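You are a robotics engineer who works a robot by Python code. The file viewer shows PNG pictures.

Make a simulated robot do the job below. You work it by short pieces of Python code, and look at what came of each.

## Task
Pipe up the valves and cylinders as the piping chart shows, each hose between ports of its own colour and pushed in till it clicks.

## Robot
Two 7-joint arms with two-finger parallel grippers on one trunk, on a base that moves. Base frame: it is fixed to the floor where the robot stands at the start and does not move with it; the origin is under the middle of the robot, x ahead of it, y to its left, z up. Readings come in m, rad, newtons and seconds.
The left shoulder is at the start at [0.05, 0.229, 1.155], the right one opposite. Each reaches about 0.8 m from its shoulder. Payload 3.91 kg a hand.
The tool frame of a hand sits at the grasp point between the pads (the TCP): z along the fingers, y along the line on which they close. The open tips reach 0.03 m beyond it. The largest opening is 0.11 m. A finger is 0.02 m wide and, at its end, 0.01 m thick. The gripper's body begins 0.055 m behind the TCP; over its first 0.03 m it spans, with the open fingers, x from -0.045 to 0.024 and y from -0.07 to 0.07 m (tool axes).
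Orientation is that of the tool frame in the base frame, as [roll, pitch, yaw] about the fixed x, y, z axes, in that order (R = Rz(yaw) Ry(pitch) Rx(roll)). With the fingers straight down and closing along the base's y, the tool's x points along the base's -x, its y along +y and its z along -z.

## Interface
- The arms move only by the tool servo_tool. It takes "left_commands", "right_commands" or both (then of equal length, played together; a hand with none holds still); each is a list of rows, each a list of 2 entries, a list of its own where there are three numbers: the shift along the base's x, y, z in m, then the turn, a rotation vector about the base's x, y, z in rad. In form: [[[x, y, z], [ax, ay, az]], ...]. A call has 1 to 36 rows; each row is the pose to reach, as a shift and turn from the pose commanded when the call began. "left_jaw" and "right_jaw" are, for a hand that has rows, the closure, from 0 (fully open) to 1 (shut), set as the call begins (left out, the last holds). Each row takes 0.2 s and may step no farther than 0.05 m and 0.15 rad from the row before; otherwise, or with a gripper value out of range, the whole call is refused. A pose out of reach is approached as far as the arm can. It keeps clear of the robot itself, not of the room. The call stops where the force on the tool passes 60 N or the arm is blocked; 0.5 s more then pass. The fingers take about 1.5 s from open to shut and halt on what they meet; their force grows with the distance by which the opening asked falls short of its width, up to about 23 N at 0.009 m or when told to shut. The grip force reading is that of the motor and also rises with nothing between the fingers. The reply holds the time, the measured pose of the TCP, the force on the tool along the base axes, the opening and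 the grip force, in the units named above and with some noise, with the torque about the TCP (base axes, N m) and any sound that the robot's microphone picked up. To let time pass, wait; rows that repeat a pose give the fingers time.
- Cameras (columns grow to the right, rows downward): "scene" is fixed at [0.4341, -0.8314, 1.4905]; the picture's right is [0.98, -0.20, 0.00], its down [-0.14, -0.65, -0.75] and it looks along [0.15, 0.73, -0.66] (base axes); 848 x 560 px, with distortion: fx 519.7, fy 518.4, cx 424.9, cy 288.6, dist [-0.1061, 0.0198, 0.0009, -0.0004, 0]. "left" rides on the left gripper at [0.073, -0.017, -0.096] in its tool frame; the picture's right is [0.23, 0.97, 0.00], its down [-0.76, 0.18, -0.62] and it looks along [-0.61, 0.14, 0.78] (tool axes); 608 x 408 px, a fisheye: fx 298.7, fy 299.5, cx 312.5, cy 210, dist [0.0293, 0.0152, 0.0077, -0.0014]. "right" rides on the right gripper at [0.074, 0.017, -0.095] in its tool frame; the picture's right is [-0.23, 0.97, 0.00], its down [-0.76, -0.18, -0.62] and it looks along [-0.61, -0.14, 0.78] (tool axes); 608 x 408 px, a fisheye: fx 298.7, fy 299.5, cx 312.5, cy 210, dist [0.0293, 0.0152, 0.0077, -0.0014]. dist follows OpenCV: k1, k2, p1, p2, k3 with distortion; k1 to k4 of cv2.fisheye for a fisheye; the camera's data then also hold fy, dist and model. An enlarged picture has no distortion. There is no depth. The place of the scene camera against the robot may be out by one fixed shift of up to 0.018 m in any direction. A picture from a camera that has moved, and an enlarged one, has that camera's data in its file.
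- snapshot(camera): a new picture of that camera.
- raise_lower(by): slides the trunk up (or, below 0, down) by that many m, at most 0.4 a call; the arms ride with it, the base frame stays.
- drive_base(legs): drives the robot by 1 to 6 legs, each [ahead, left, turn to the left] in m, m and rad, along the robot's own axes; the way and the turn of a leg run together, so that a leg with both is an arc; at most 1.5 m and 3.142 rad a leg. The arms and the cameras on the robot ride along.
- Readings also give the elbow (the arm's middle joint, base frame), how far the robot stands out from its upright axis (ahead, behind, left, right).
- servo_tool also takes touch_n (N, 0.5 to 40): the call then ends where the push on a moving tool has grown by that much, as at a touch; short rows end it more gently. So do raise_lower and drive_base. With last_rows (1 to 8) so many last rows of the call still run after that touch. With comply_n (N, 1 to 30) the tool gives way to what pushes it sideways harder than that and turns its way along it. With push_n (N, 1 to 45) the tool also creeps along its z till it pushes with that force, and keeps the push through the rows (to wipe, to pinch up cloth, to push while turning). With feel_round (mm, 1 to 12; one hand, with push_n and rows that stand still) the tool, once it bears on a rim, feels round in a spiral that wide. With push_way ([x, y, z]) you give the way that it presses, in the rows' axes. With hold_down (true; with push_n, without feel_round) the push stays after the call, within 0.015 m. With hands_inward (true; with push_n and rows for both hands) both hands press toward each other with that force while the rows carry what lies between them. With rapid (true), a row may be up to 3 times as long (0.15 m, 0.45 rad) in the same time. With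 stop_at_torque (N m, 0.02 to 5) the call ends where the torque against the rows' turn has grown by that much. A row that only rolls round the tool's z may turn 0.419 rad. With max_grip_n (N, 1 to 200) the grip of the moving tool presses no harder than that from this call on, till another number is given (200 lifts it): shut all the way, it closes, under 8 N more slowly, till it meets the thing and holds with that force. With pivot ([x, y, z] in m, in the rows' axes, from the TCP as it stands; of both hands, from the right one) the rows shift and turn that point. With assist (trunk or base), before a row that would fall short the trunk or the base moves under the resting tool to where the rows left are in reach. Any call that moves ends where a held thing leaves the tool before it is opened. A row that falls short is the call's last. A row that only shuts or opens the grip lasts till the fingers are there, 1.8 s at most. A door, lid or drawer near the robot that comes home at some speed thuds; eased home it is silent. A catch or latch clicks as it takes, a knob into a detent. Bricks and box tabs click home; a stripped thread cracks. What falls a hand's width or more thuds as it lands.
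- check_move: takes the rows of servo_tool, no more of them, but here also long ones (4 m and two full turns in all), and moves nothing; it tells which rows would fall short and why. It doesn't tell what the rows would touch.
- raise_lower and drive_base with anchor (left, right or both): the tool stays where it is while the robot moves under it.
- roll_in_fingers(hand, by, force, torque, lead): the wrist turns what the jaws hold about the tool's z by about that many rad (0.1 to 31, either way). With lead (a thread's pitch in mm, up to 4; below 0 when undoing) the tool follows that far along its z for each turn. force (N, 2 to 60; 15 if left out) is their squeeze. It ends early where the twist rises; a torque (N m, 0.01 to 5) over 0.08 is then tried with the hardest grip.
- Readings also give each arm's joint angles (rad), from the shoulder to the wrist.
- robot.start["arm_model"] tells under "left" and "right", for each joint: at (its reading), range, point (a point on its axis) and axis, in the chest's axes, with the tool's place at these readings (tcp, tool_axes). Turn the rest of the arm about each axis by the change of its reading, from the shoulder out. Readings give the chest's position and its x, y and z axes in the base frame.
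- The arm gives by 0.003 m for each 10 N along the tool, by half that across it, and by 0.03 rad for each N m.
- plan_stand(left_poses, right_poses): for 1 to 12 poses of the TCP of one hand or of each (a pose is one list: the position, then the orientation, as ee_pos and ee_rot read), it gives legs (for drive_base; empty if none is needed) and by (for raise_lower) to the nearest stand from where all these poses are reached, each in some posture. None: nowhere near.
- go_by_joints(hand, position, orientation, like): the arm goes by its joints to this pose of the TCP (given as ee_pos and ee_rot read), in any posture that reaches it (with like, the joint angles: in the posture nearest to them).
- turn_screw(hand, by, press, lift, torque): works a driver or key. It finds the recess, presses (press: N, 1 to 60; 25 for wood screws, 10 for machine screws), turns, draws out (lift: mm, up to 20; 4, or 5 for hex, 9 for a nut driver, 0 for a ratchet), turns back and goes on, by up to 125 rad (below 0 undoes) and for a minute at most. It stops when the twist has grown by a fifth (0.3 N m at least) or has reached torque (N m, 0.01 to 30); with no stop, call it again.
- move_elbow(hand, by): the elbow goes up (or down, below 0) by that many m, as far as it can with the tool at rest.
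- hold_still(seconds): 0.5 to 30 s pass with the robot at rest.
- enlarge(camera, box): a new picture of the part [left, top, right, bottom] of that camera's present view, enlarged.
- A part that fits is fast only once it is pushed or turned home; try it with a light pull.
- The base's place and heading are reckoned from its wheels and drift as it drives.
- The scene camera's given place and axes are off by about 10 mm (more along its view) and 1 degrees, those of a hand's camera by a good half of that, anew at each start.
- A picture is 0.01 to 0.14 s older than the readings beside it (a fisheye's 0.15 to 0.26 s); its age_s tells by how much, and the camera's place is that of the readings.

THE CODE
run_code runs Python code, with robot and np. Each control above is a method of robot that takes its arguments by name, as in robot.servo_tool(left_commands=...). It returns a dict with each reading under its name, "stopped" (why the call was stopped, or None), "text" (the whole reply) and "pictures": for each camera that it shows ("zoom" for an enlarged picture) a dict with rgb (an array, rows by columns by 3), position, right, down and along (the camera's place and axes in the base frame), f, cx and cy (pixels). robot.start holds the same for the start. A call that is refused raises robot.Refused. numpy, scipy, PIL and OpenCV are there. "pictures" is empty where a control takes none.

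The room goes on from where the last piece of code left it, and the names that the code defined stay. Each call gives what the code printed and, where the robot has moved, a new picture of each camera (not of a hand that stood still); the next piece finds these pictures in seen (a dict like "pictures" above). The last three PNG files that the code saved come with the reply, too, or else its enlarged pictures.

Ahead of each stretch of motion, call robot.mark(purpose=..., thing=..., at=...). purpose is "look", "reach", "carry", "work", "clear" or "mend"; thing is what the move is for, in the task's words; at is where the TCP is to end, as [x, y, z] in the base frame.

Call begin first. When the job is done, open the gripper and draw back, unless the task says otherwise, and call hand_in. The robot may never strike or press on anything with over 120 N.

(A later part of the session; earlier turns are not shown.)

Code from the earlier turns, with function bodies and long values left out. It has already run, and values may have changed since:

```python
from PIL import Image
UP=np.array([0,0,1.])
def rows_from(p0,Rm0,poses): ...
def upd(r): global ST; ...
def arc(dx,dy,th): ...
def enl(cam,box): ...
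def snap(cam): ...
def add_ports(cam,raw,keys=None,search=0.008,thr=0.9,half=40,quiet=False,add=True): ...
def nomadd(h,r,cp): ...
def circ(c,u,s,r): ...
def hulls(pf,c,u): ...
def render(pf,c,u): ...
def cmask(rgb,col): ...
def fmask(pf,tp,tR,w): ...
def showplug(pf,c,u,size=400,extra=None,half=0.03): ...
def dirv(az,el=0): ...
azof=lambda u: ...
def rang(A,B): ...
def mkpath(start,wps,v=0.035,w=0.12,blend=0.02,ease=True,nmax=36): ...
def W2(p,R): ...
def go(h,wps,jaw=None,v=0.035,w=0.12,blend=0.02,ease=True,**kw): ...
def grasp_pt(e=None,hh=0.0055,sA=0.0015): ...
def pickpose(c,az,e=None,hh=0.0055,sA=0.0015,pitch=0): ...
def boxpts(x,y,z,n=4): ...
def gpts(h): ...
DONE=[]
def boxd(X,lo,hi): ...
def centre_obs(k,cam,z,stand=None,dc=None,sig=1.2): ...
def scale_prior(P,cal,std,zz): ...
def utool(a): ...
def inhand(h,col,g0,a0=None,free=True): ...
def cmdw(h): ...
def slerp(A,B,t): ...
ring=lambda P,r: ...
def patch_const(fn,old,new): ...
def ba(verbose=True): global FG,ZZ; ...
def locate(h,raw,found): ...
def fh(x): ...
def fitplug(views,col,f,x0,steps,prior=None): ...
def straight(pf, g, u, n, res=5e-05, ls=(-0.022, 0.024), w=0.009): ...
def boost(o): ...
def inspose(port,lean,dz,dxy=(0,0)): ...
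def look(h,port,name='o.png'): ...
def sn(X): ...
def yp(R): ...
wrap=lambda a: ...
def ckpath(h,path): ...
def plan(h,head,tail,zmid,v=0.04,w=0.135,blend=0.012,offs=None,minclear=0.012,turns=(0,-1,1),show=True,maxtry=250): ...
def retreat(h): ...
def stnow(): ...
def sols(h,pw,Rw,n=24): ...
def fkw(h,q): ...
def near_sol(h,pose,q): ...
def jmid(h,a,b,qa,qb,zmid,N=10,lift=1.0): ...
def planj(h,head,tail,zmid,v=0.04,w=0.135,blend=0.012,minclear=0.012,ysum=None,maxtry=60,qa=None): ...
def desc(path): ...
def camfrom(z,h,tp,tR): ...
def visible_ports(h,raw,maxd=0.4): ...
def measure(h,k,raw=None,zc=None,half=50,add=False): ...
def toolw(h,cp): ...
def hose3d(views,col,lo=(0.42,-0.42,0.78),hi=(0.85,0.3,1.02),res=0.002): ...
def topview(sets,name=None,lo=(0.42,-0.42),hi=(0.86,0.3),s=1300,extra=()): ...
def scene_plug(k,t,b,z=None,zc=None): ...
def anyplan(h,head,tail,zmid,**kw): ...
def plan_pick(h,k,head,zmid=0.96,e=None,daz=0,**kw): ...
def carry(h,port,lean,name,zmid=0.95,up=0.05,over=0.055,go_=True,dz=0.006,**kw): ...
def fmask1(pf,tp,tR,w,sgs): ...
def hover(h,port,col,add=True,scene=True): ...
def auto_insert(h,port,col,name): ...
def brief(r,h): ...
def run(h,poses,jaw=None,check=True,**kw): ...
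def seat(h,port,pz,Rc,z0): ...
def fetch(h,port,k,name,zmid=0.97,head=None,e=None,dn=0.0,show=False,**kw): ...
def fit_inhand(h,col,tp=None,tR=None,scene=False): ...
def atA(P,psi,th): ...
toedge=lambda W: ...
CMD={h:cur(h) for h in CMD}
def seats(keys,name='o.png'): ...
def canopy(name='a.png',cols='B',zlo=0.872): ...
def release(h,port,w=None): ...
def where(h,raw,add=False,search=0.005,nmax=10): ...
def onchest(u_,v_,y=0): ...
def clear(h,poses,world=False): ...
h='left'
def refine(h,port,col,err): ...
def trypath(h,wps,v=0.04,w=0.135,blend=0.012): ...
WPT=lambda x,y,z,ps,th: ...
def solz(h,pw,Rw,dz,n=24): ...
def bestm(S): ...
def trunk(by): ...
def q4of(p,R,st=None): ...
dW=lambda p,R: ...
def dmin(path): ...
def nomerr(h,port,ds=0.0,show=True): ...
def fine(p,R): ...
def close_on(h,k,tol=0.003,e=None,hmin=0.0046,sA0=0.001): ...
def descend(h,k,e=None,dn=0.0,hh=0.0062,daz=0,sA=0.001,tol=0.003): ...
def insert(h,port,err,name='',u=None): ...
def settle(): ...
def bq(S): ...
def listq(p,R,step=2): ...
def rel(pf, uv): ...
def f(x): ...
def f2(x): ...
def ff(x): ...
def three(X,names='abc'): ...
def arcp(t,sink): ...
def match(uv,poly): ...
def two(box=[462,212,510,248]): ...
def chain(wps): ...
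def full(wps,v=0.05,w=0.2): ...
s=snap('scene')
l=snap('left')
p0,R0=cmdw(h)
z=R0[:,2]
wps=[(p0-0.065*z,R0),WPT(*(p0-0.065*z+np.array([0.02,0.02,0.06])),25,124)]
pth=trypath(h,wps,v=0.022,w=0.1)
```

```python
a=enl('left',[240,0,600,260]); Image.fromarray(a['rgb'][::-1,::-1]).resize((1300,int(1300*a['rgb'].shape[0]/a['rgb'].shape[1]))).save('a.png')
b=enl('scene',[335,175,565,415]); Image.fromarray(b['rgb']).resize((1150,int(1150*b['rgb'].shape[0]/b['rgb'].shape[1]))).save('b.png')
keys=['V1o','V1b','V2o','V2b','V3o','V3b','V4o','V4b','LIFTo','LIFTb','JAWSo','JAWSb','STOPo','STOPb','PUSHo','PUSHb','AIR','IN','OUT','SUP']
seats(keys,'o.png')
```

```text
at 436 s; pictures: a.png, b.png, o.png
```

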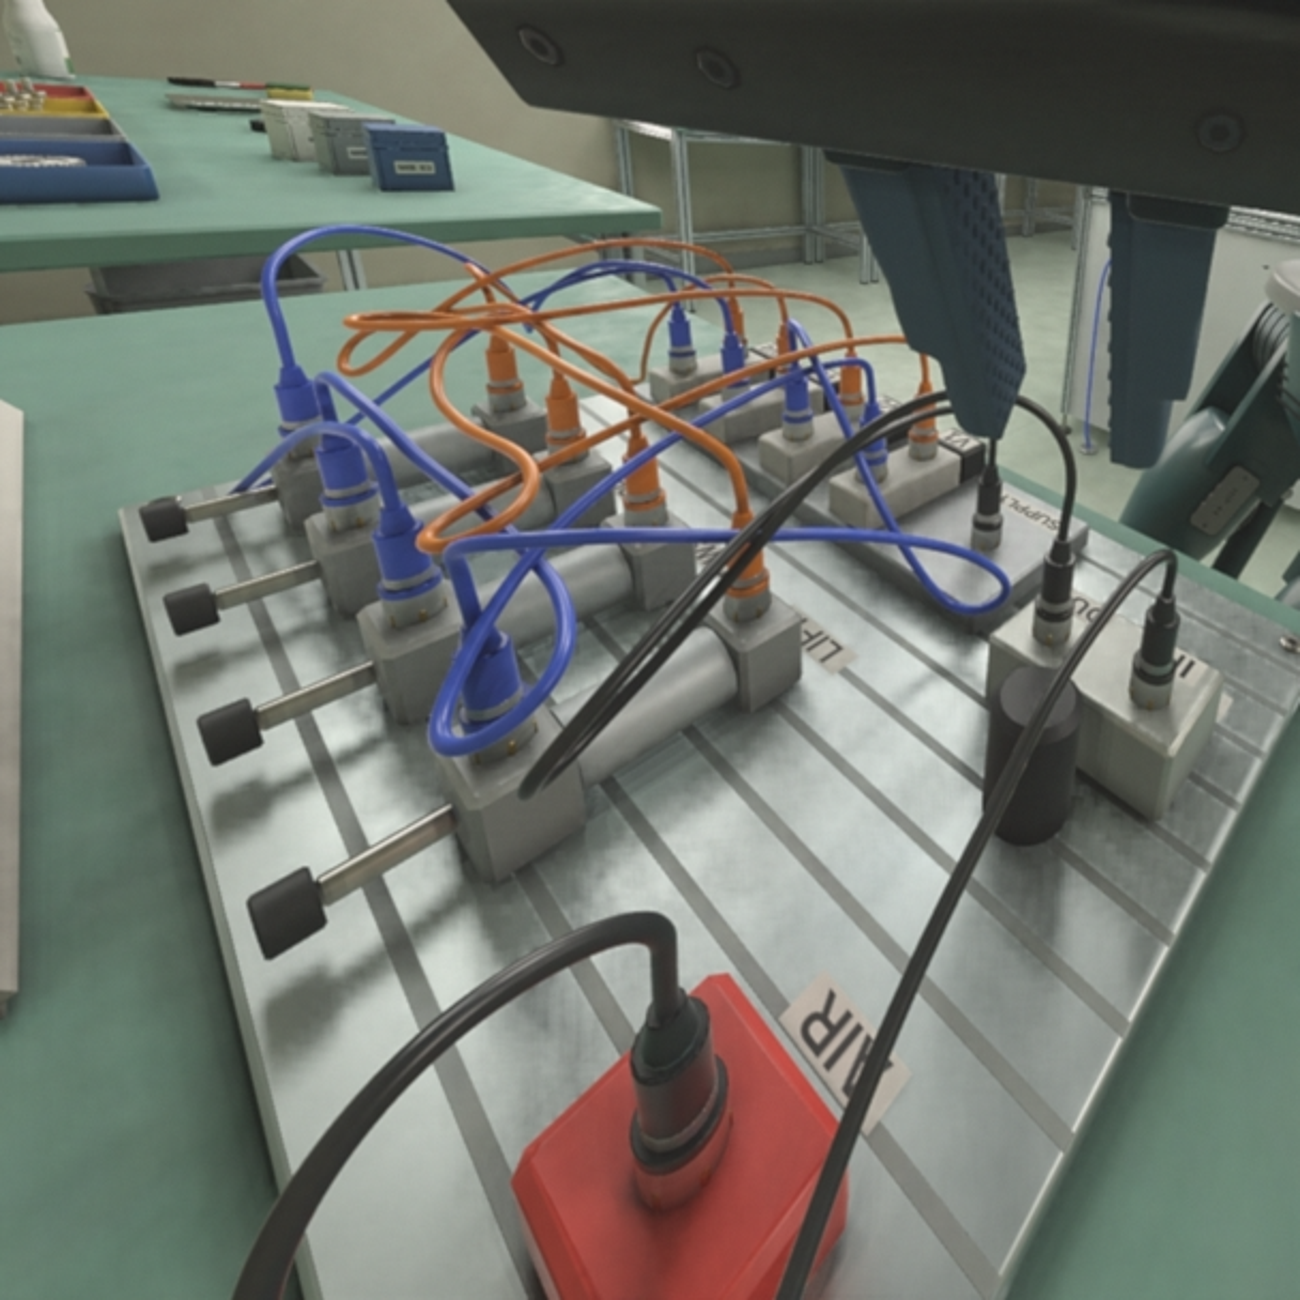

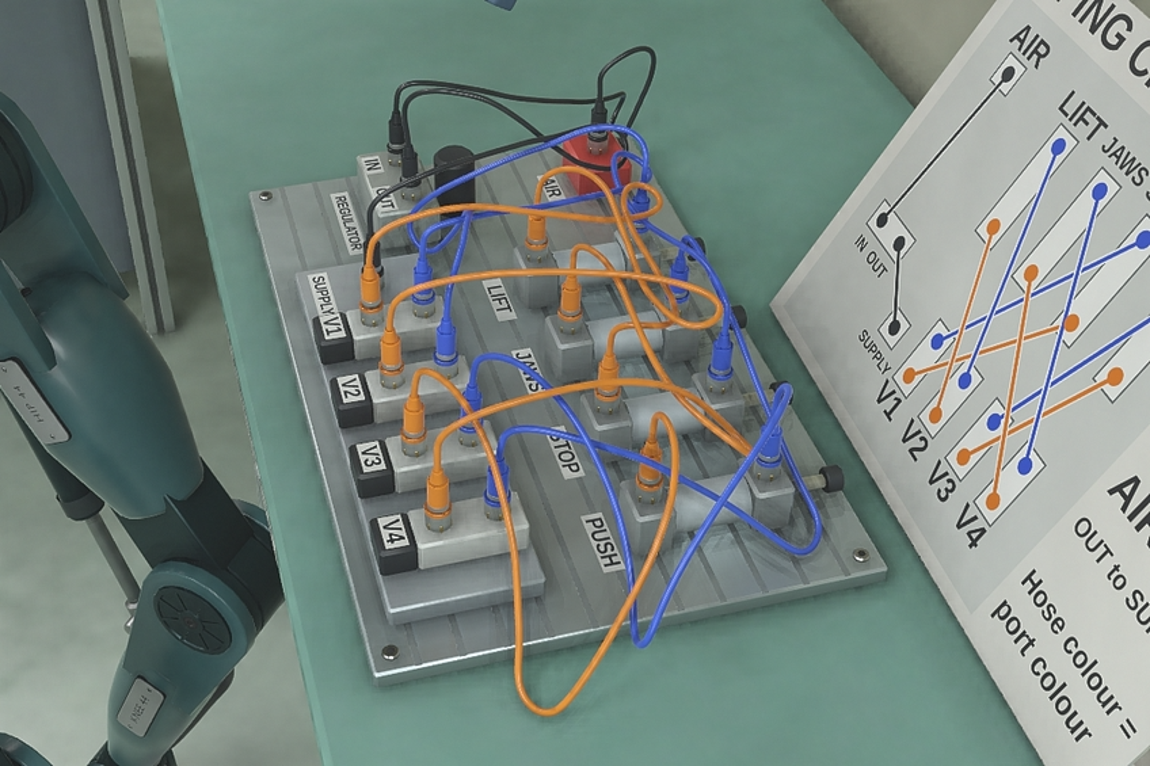

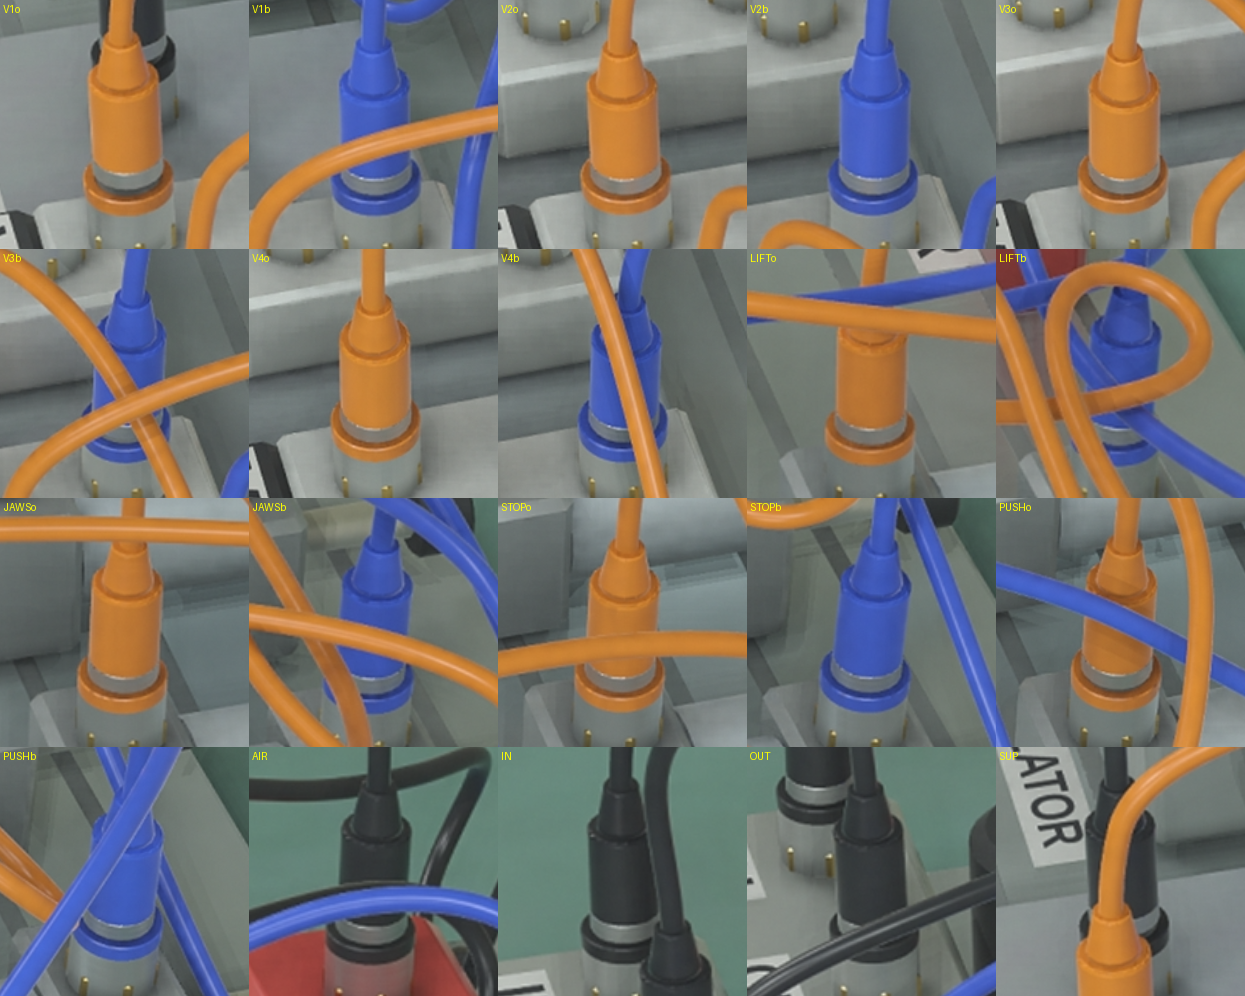

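```python
b=enl('scene',[430,180,520,285]); Image.fromarray(b['rgb']).resize((1300,int(1300*b['rgb'].shape[0]/b['rgb'].shape[1]))).save('a.png')
b=enl('scene',[395,180,500,260]); Image.fromarray(b['rgb']).resize((1300,int(1300*b['rgb'].shape[0]/b['rgb'].shape[1]))).save('b.png')
b=enl('scene',[435,235,540,365]); Image.fromarray(b['rgb']).resize((1300,int(1300*b['rgb'].shape[0]/b['rgb'].shape[1]))).save('c.png')
```

```text
at 436 s; pictures: a.png, b.png, c.png
```

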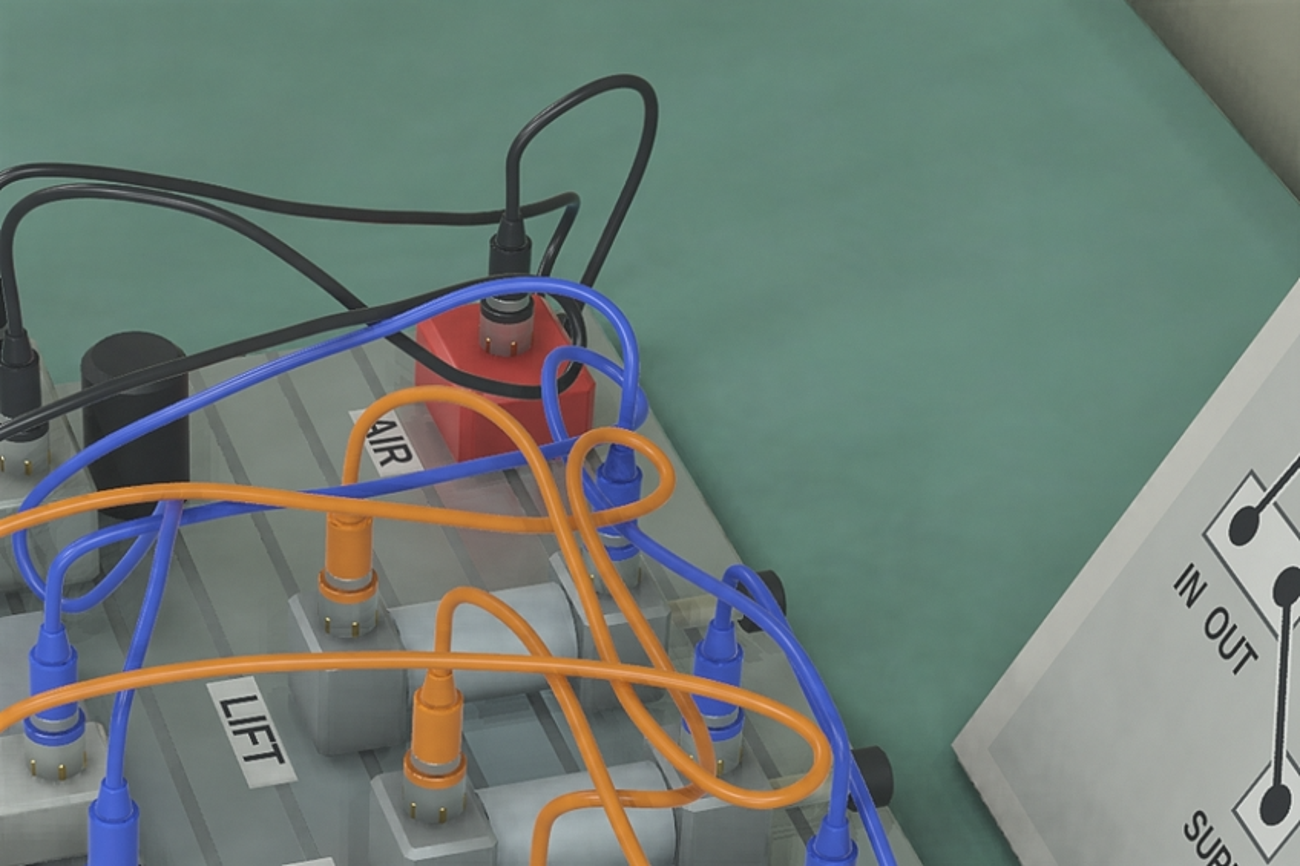

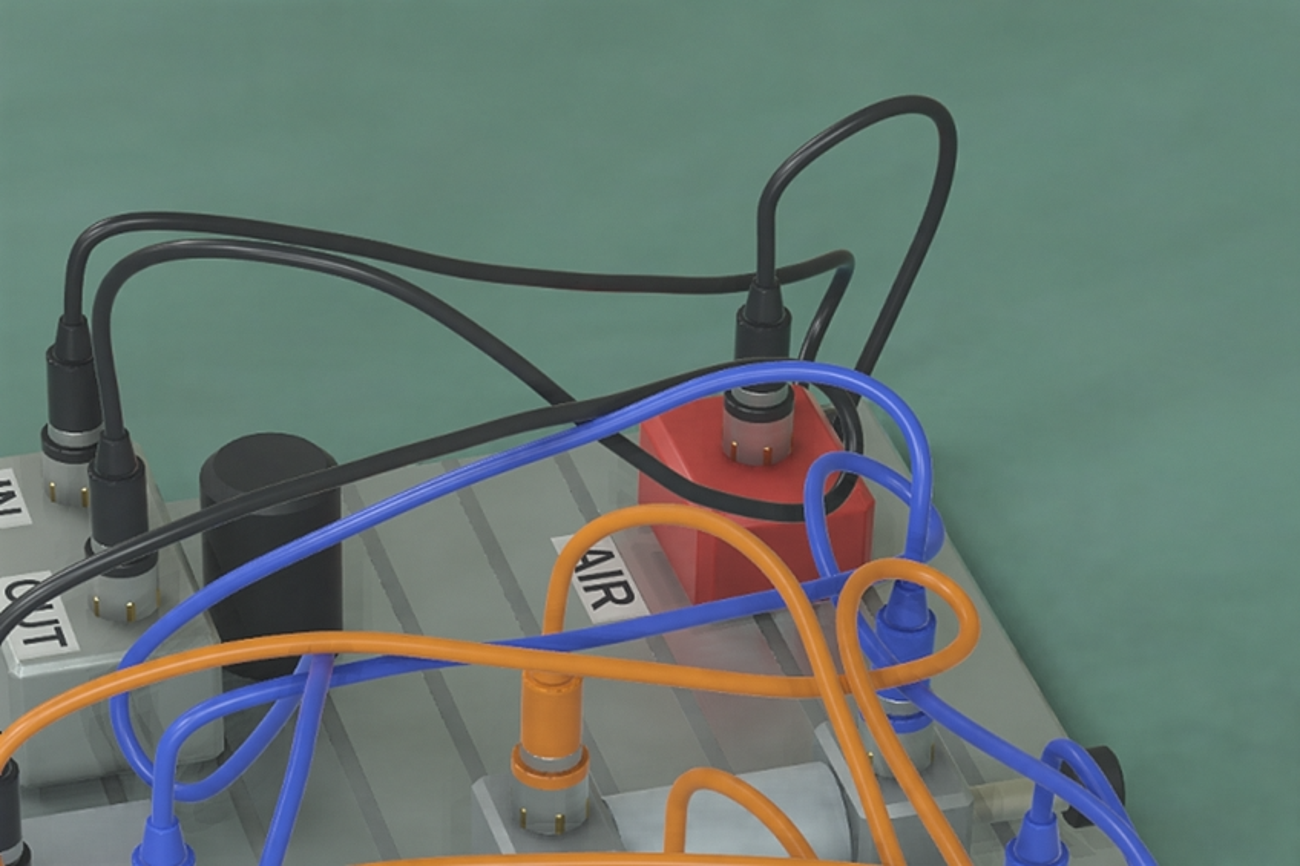

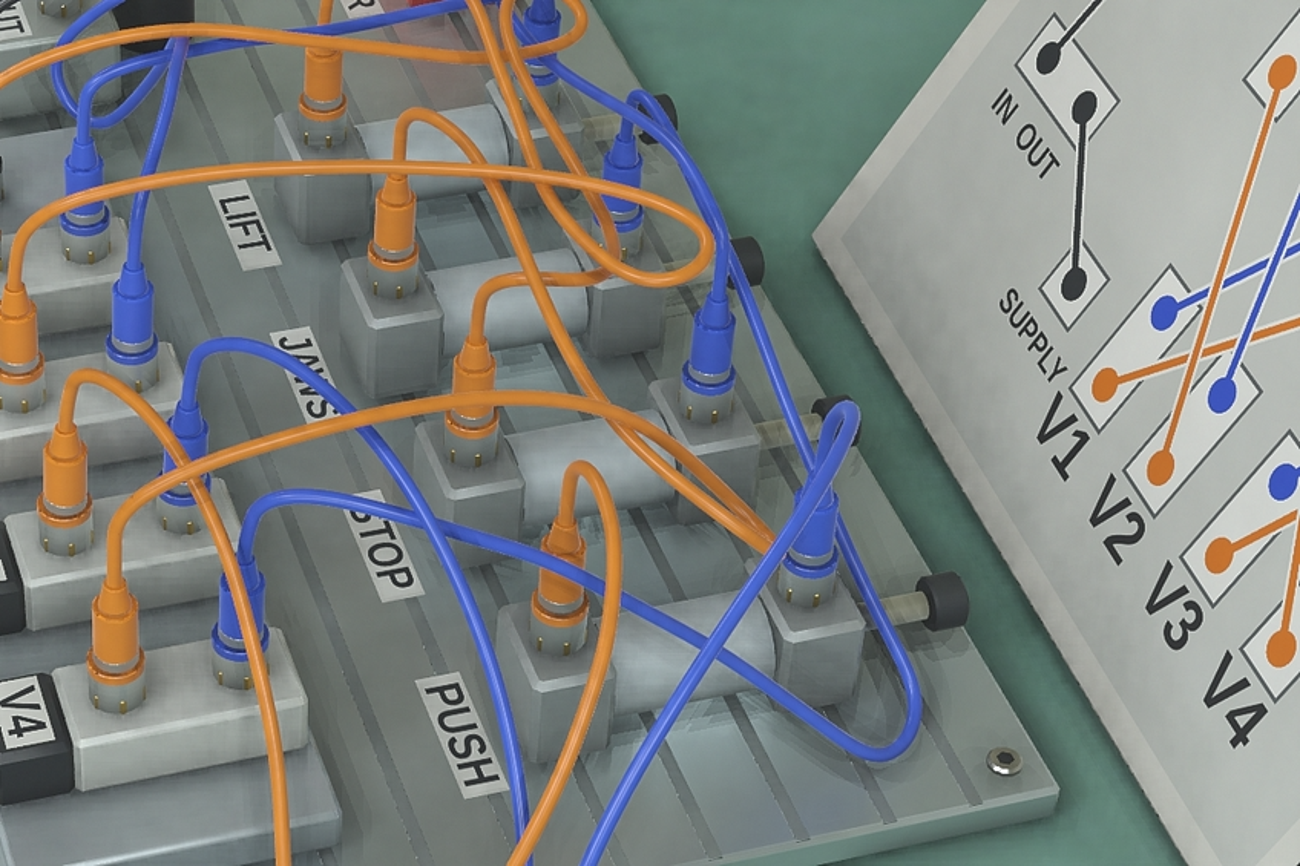

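```python
wps=[WPT(0.68,0.29,1.05,25,108)]
pth=trypath(h,wps,v=0.035,w=0.1)
robot.mark(purpose='clear',thing='hoses',at=list(map(float,pth[-1][0])))
rows=rows_from(*CMD[h],pth)
r=upd(robot.servo_tool(left_commands=rows,left_jaw=0.2,right_commands=[[[0,0,0],[0,0,0]]]*len(rows),right_jaw=0.2))
CMD[h]=pth[-1]
print(r['text'])
```

```text
7 {'chart': 0.2336, 'table': 0.2293, 'panel': 0.1889, 'plugs': 0.1488, 'chest': 0.2728} every row is in reach
clock: 437.8
left_ee_pos: [0.6788, 0.2943, 1.0481]
left_ee_rot: [-3.134, 0.317, 0.447]
left_contact_force: [0.1, 0.3, 1.0]
left_ft_torque: [0.0, -0.01, 0.03]
left_width: 0.0881
left_gripper_force: 0.0
left_joint angles: [1.351, 2.012, -1.299, 2.044, 1.986, -1.702, -1.888]
left_elbow: [0.5059, 0.5153, 1.2199]
right_ee_pos: [0.2589, -0.3616, 1.1343]
right_ee_rot: [3.139, 0.359, 3.089]
right_contact_force: [-0.3, -0.7, -0.1]
right_ft_torque: [-0.01, 0.0, 0.0]
right_width: 0.0879
right_gripper_force: 0.1
right_joint angles: [2.122, 1.491, -1.66, 2.264, -1.279, 1.536, -3.007]
right_elbow: [-0.0898, -0.3674, 1.2142]
left joints allow a turn about the tool's z of: [1.047, -5.585]
right joints allow a turn about the tool's z of: [5.934, 0.0]
trunk travel left (down, up): [-0.41, 0.093]
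robot x, y, heading: [0.2032, 0.0908, -0.735]
stands out: [0.395, 0.295, 0.597, 0.599]
chest position: [0.2044, 0.0914, 1.1902]
chest axes: [[0.741, -0.6715, 0.0], [0.6715, 0.741, 0.0], [0.0, 0.0, 1.0]]
stops so far: 3
at 438 s; pictures: scene, right, left
```

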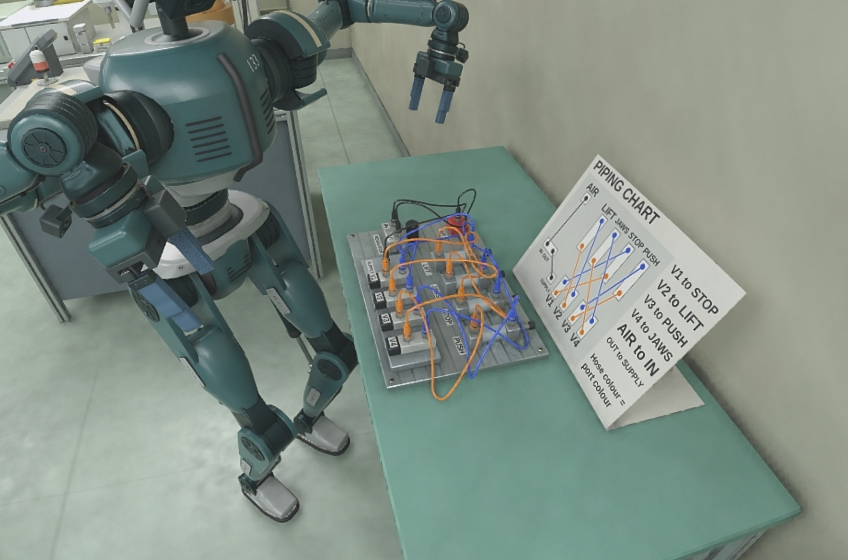

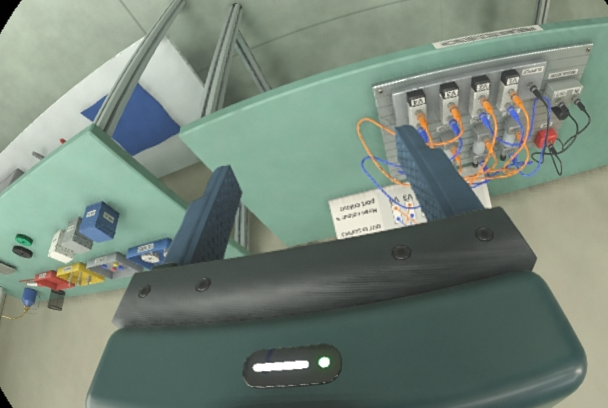

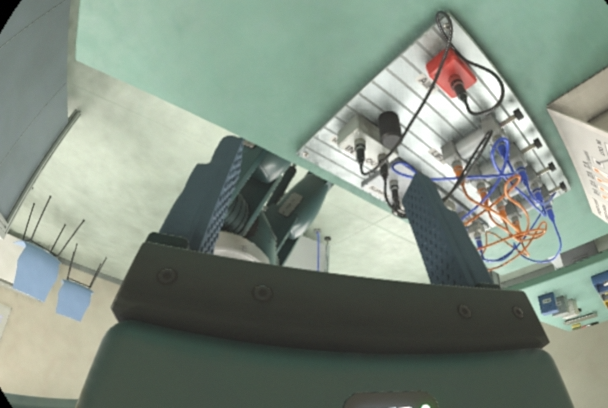

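```python
seats(keys,'o.png')
a=enl('left',[330,0,580,230]); Image.fromarray(a['rgb'][::-1,::-1]).resize((1100,int(1100*a['rgb'].shape[0]/a['rgb'].shape[1]))).save('a.png')
b=enl('scene',[500,145,755,440]); Image.fromarray(b['rgb']).resize((1200,int(1200*b['rgb'].shape[0]/b['rgb'].shape[1]))).save('b.png')
```

```text
at 438 s; pictures: o.png, a.png, b.png
```

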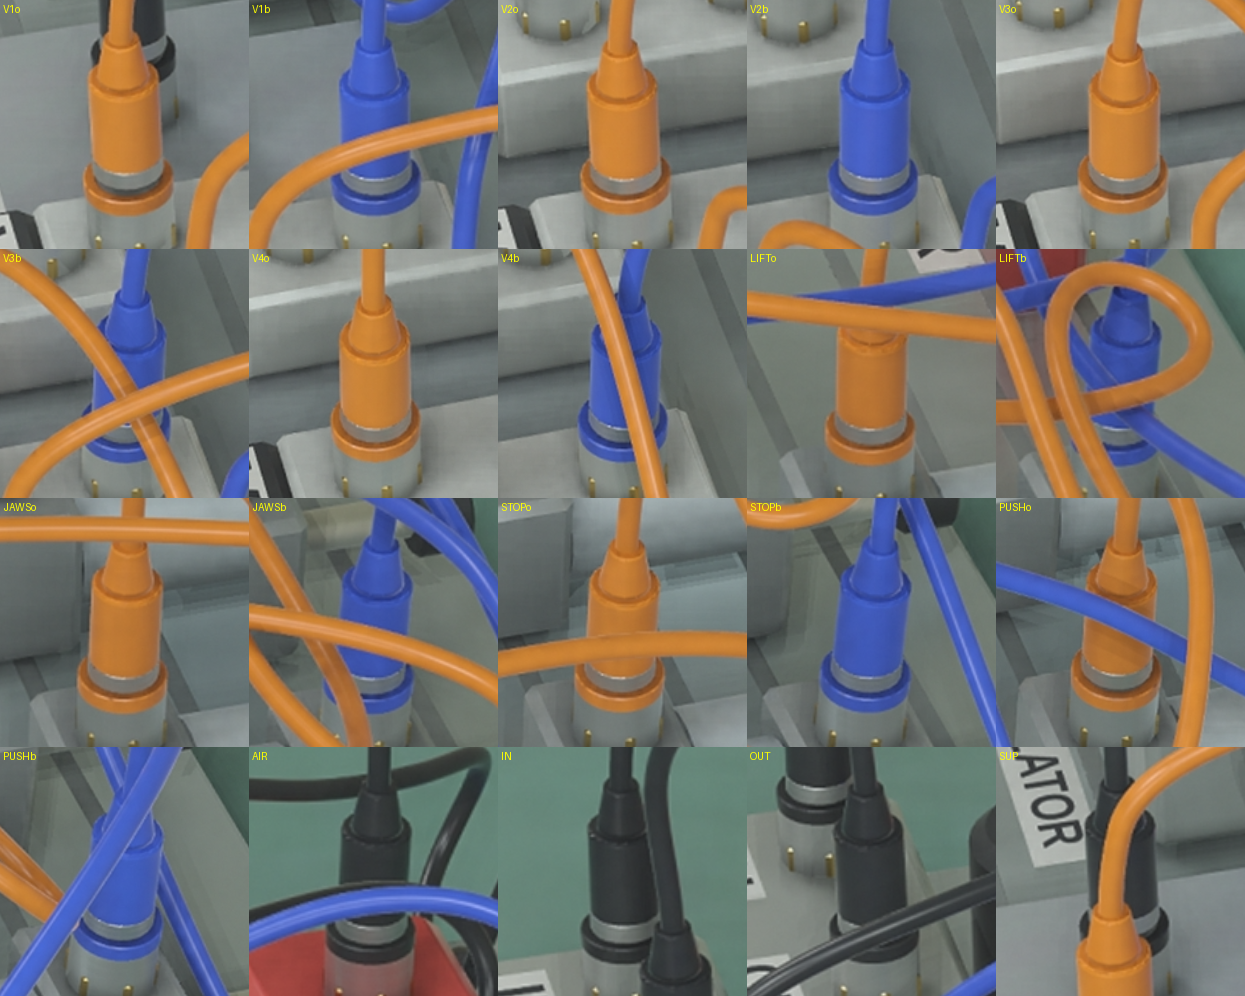

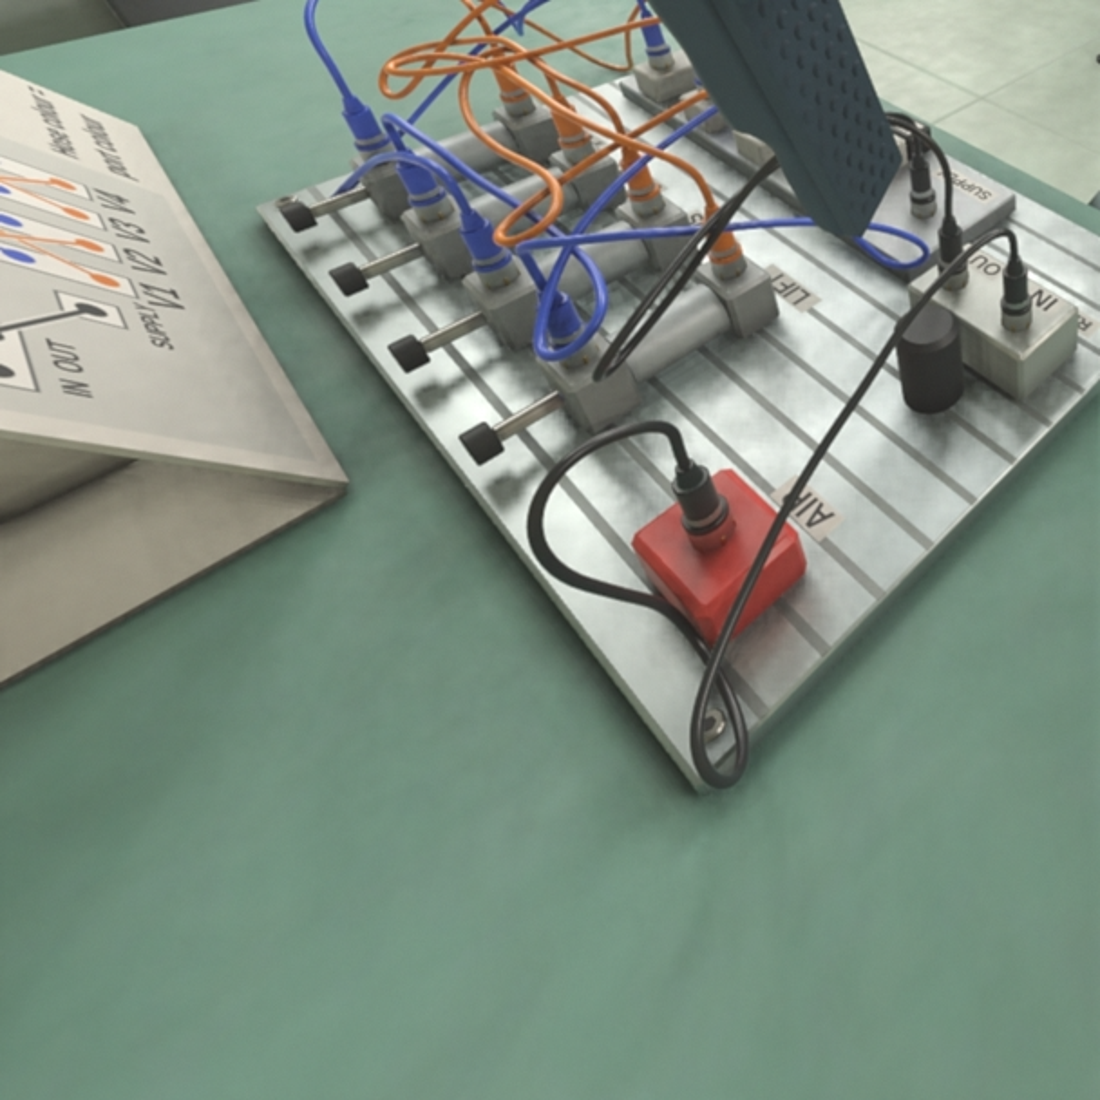

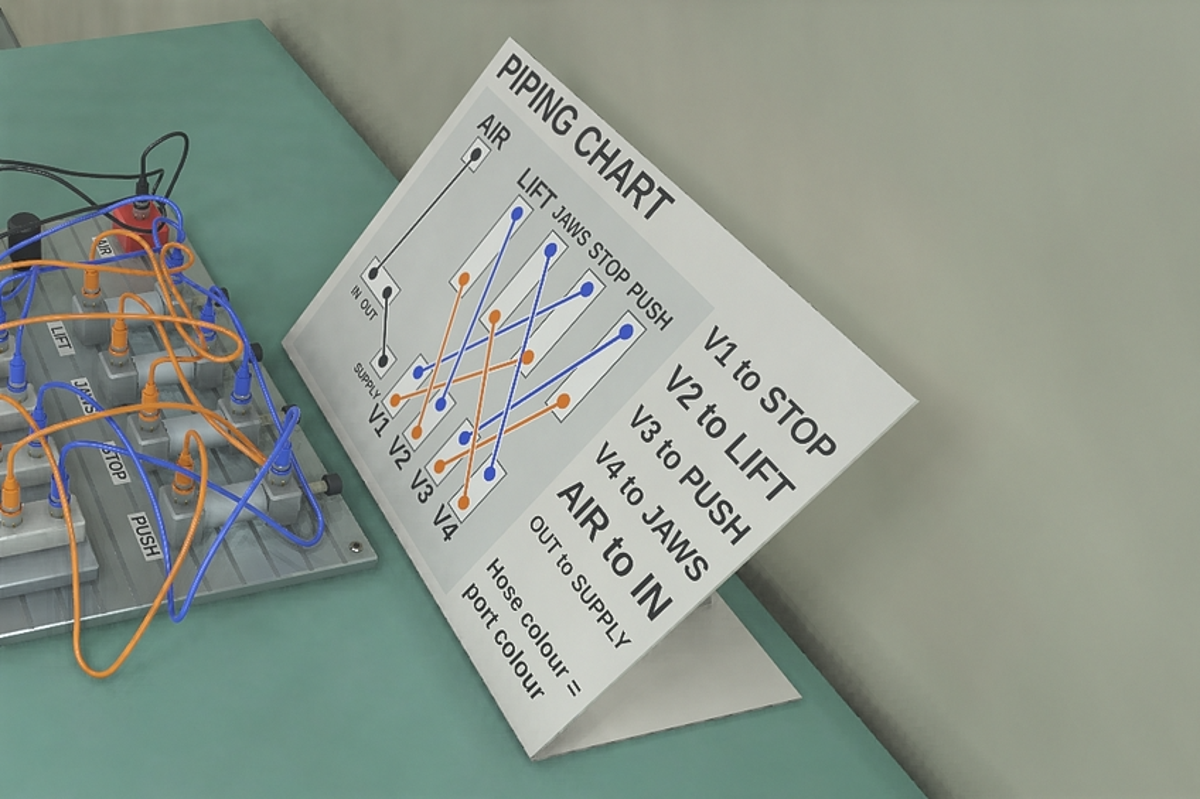

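Request:
hand_in()

```text
Handed in.
```

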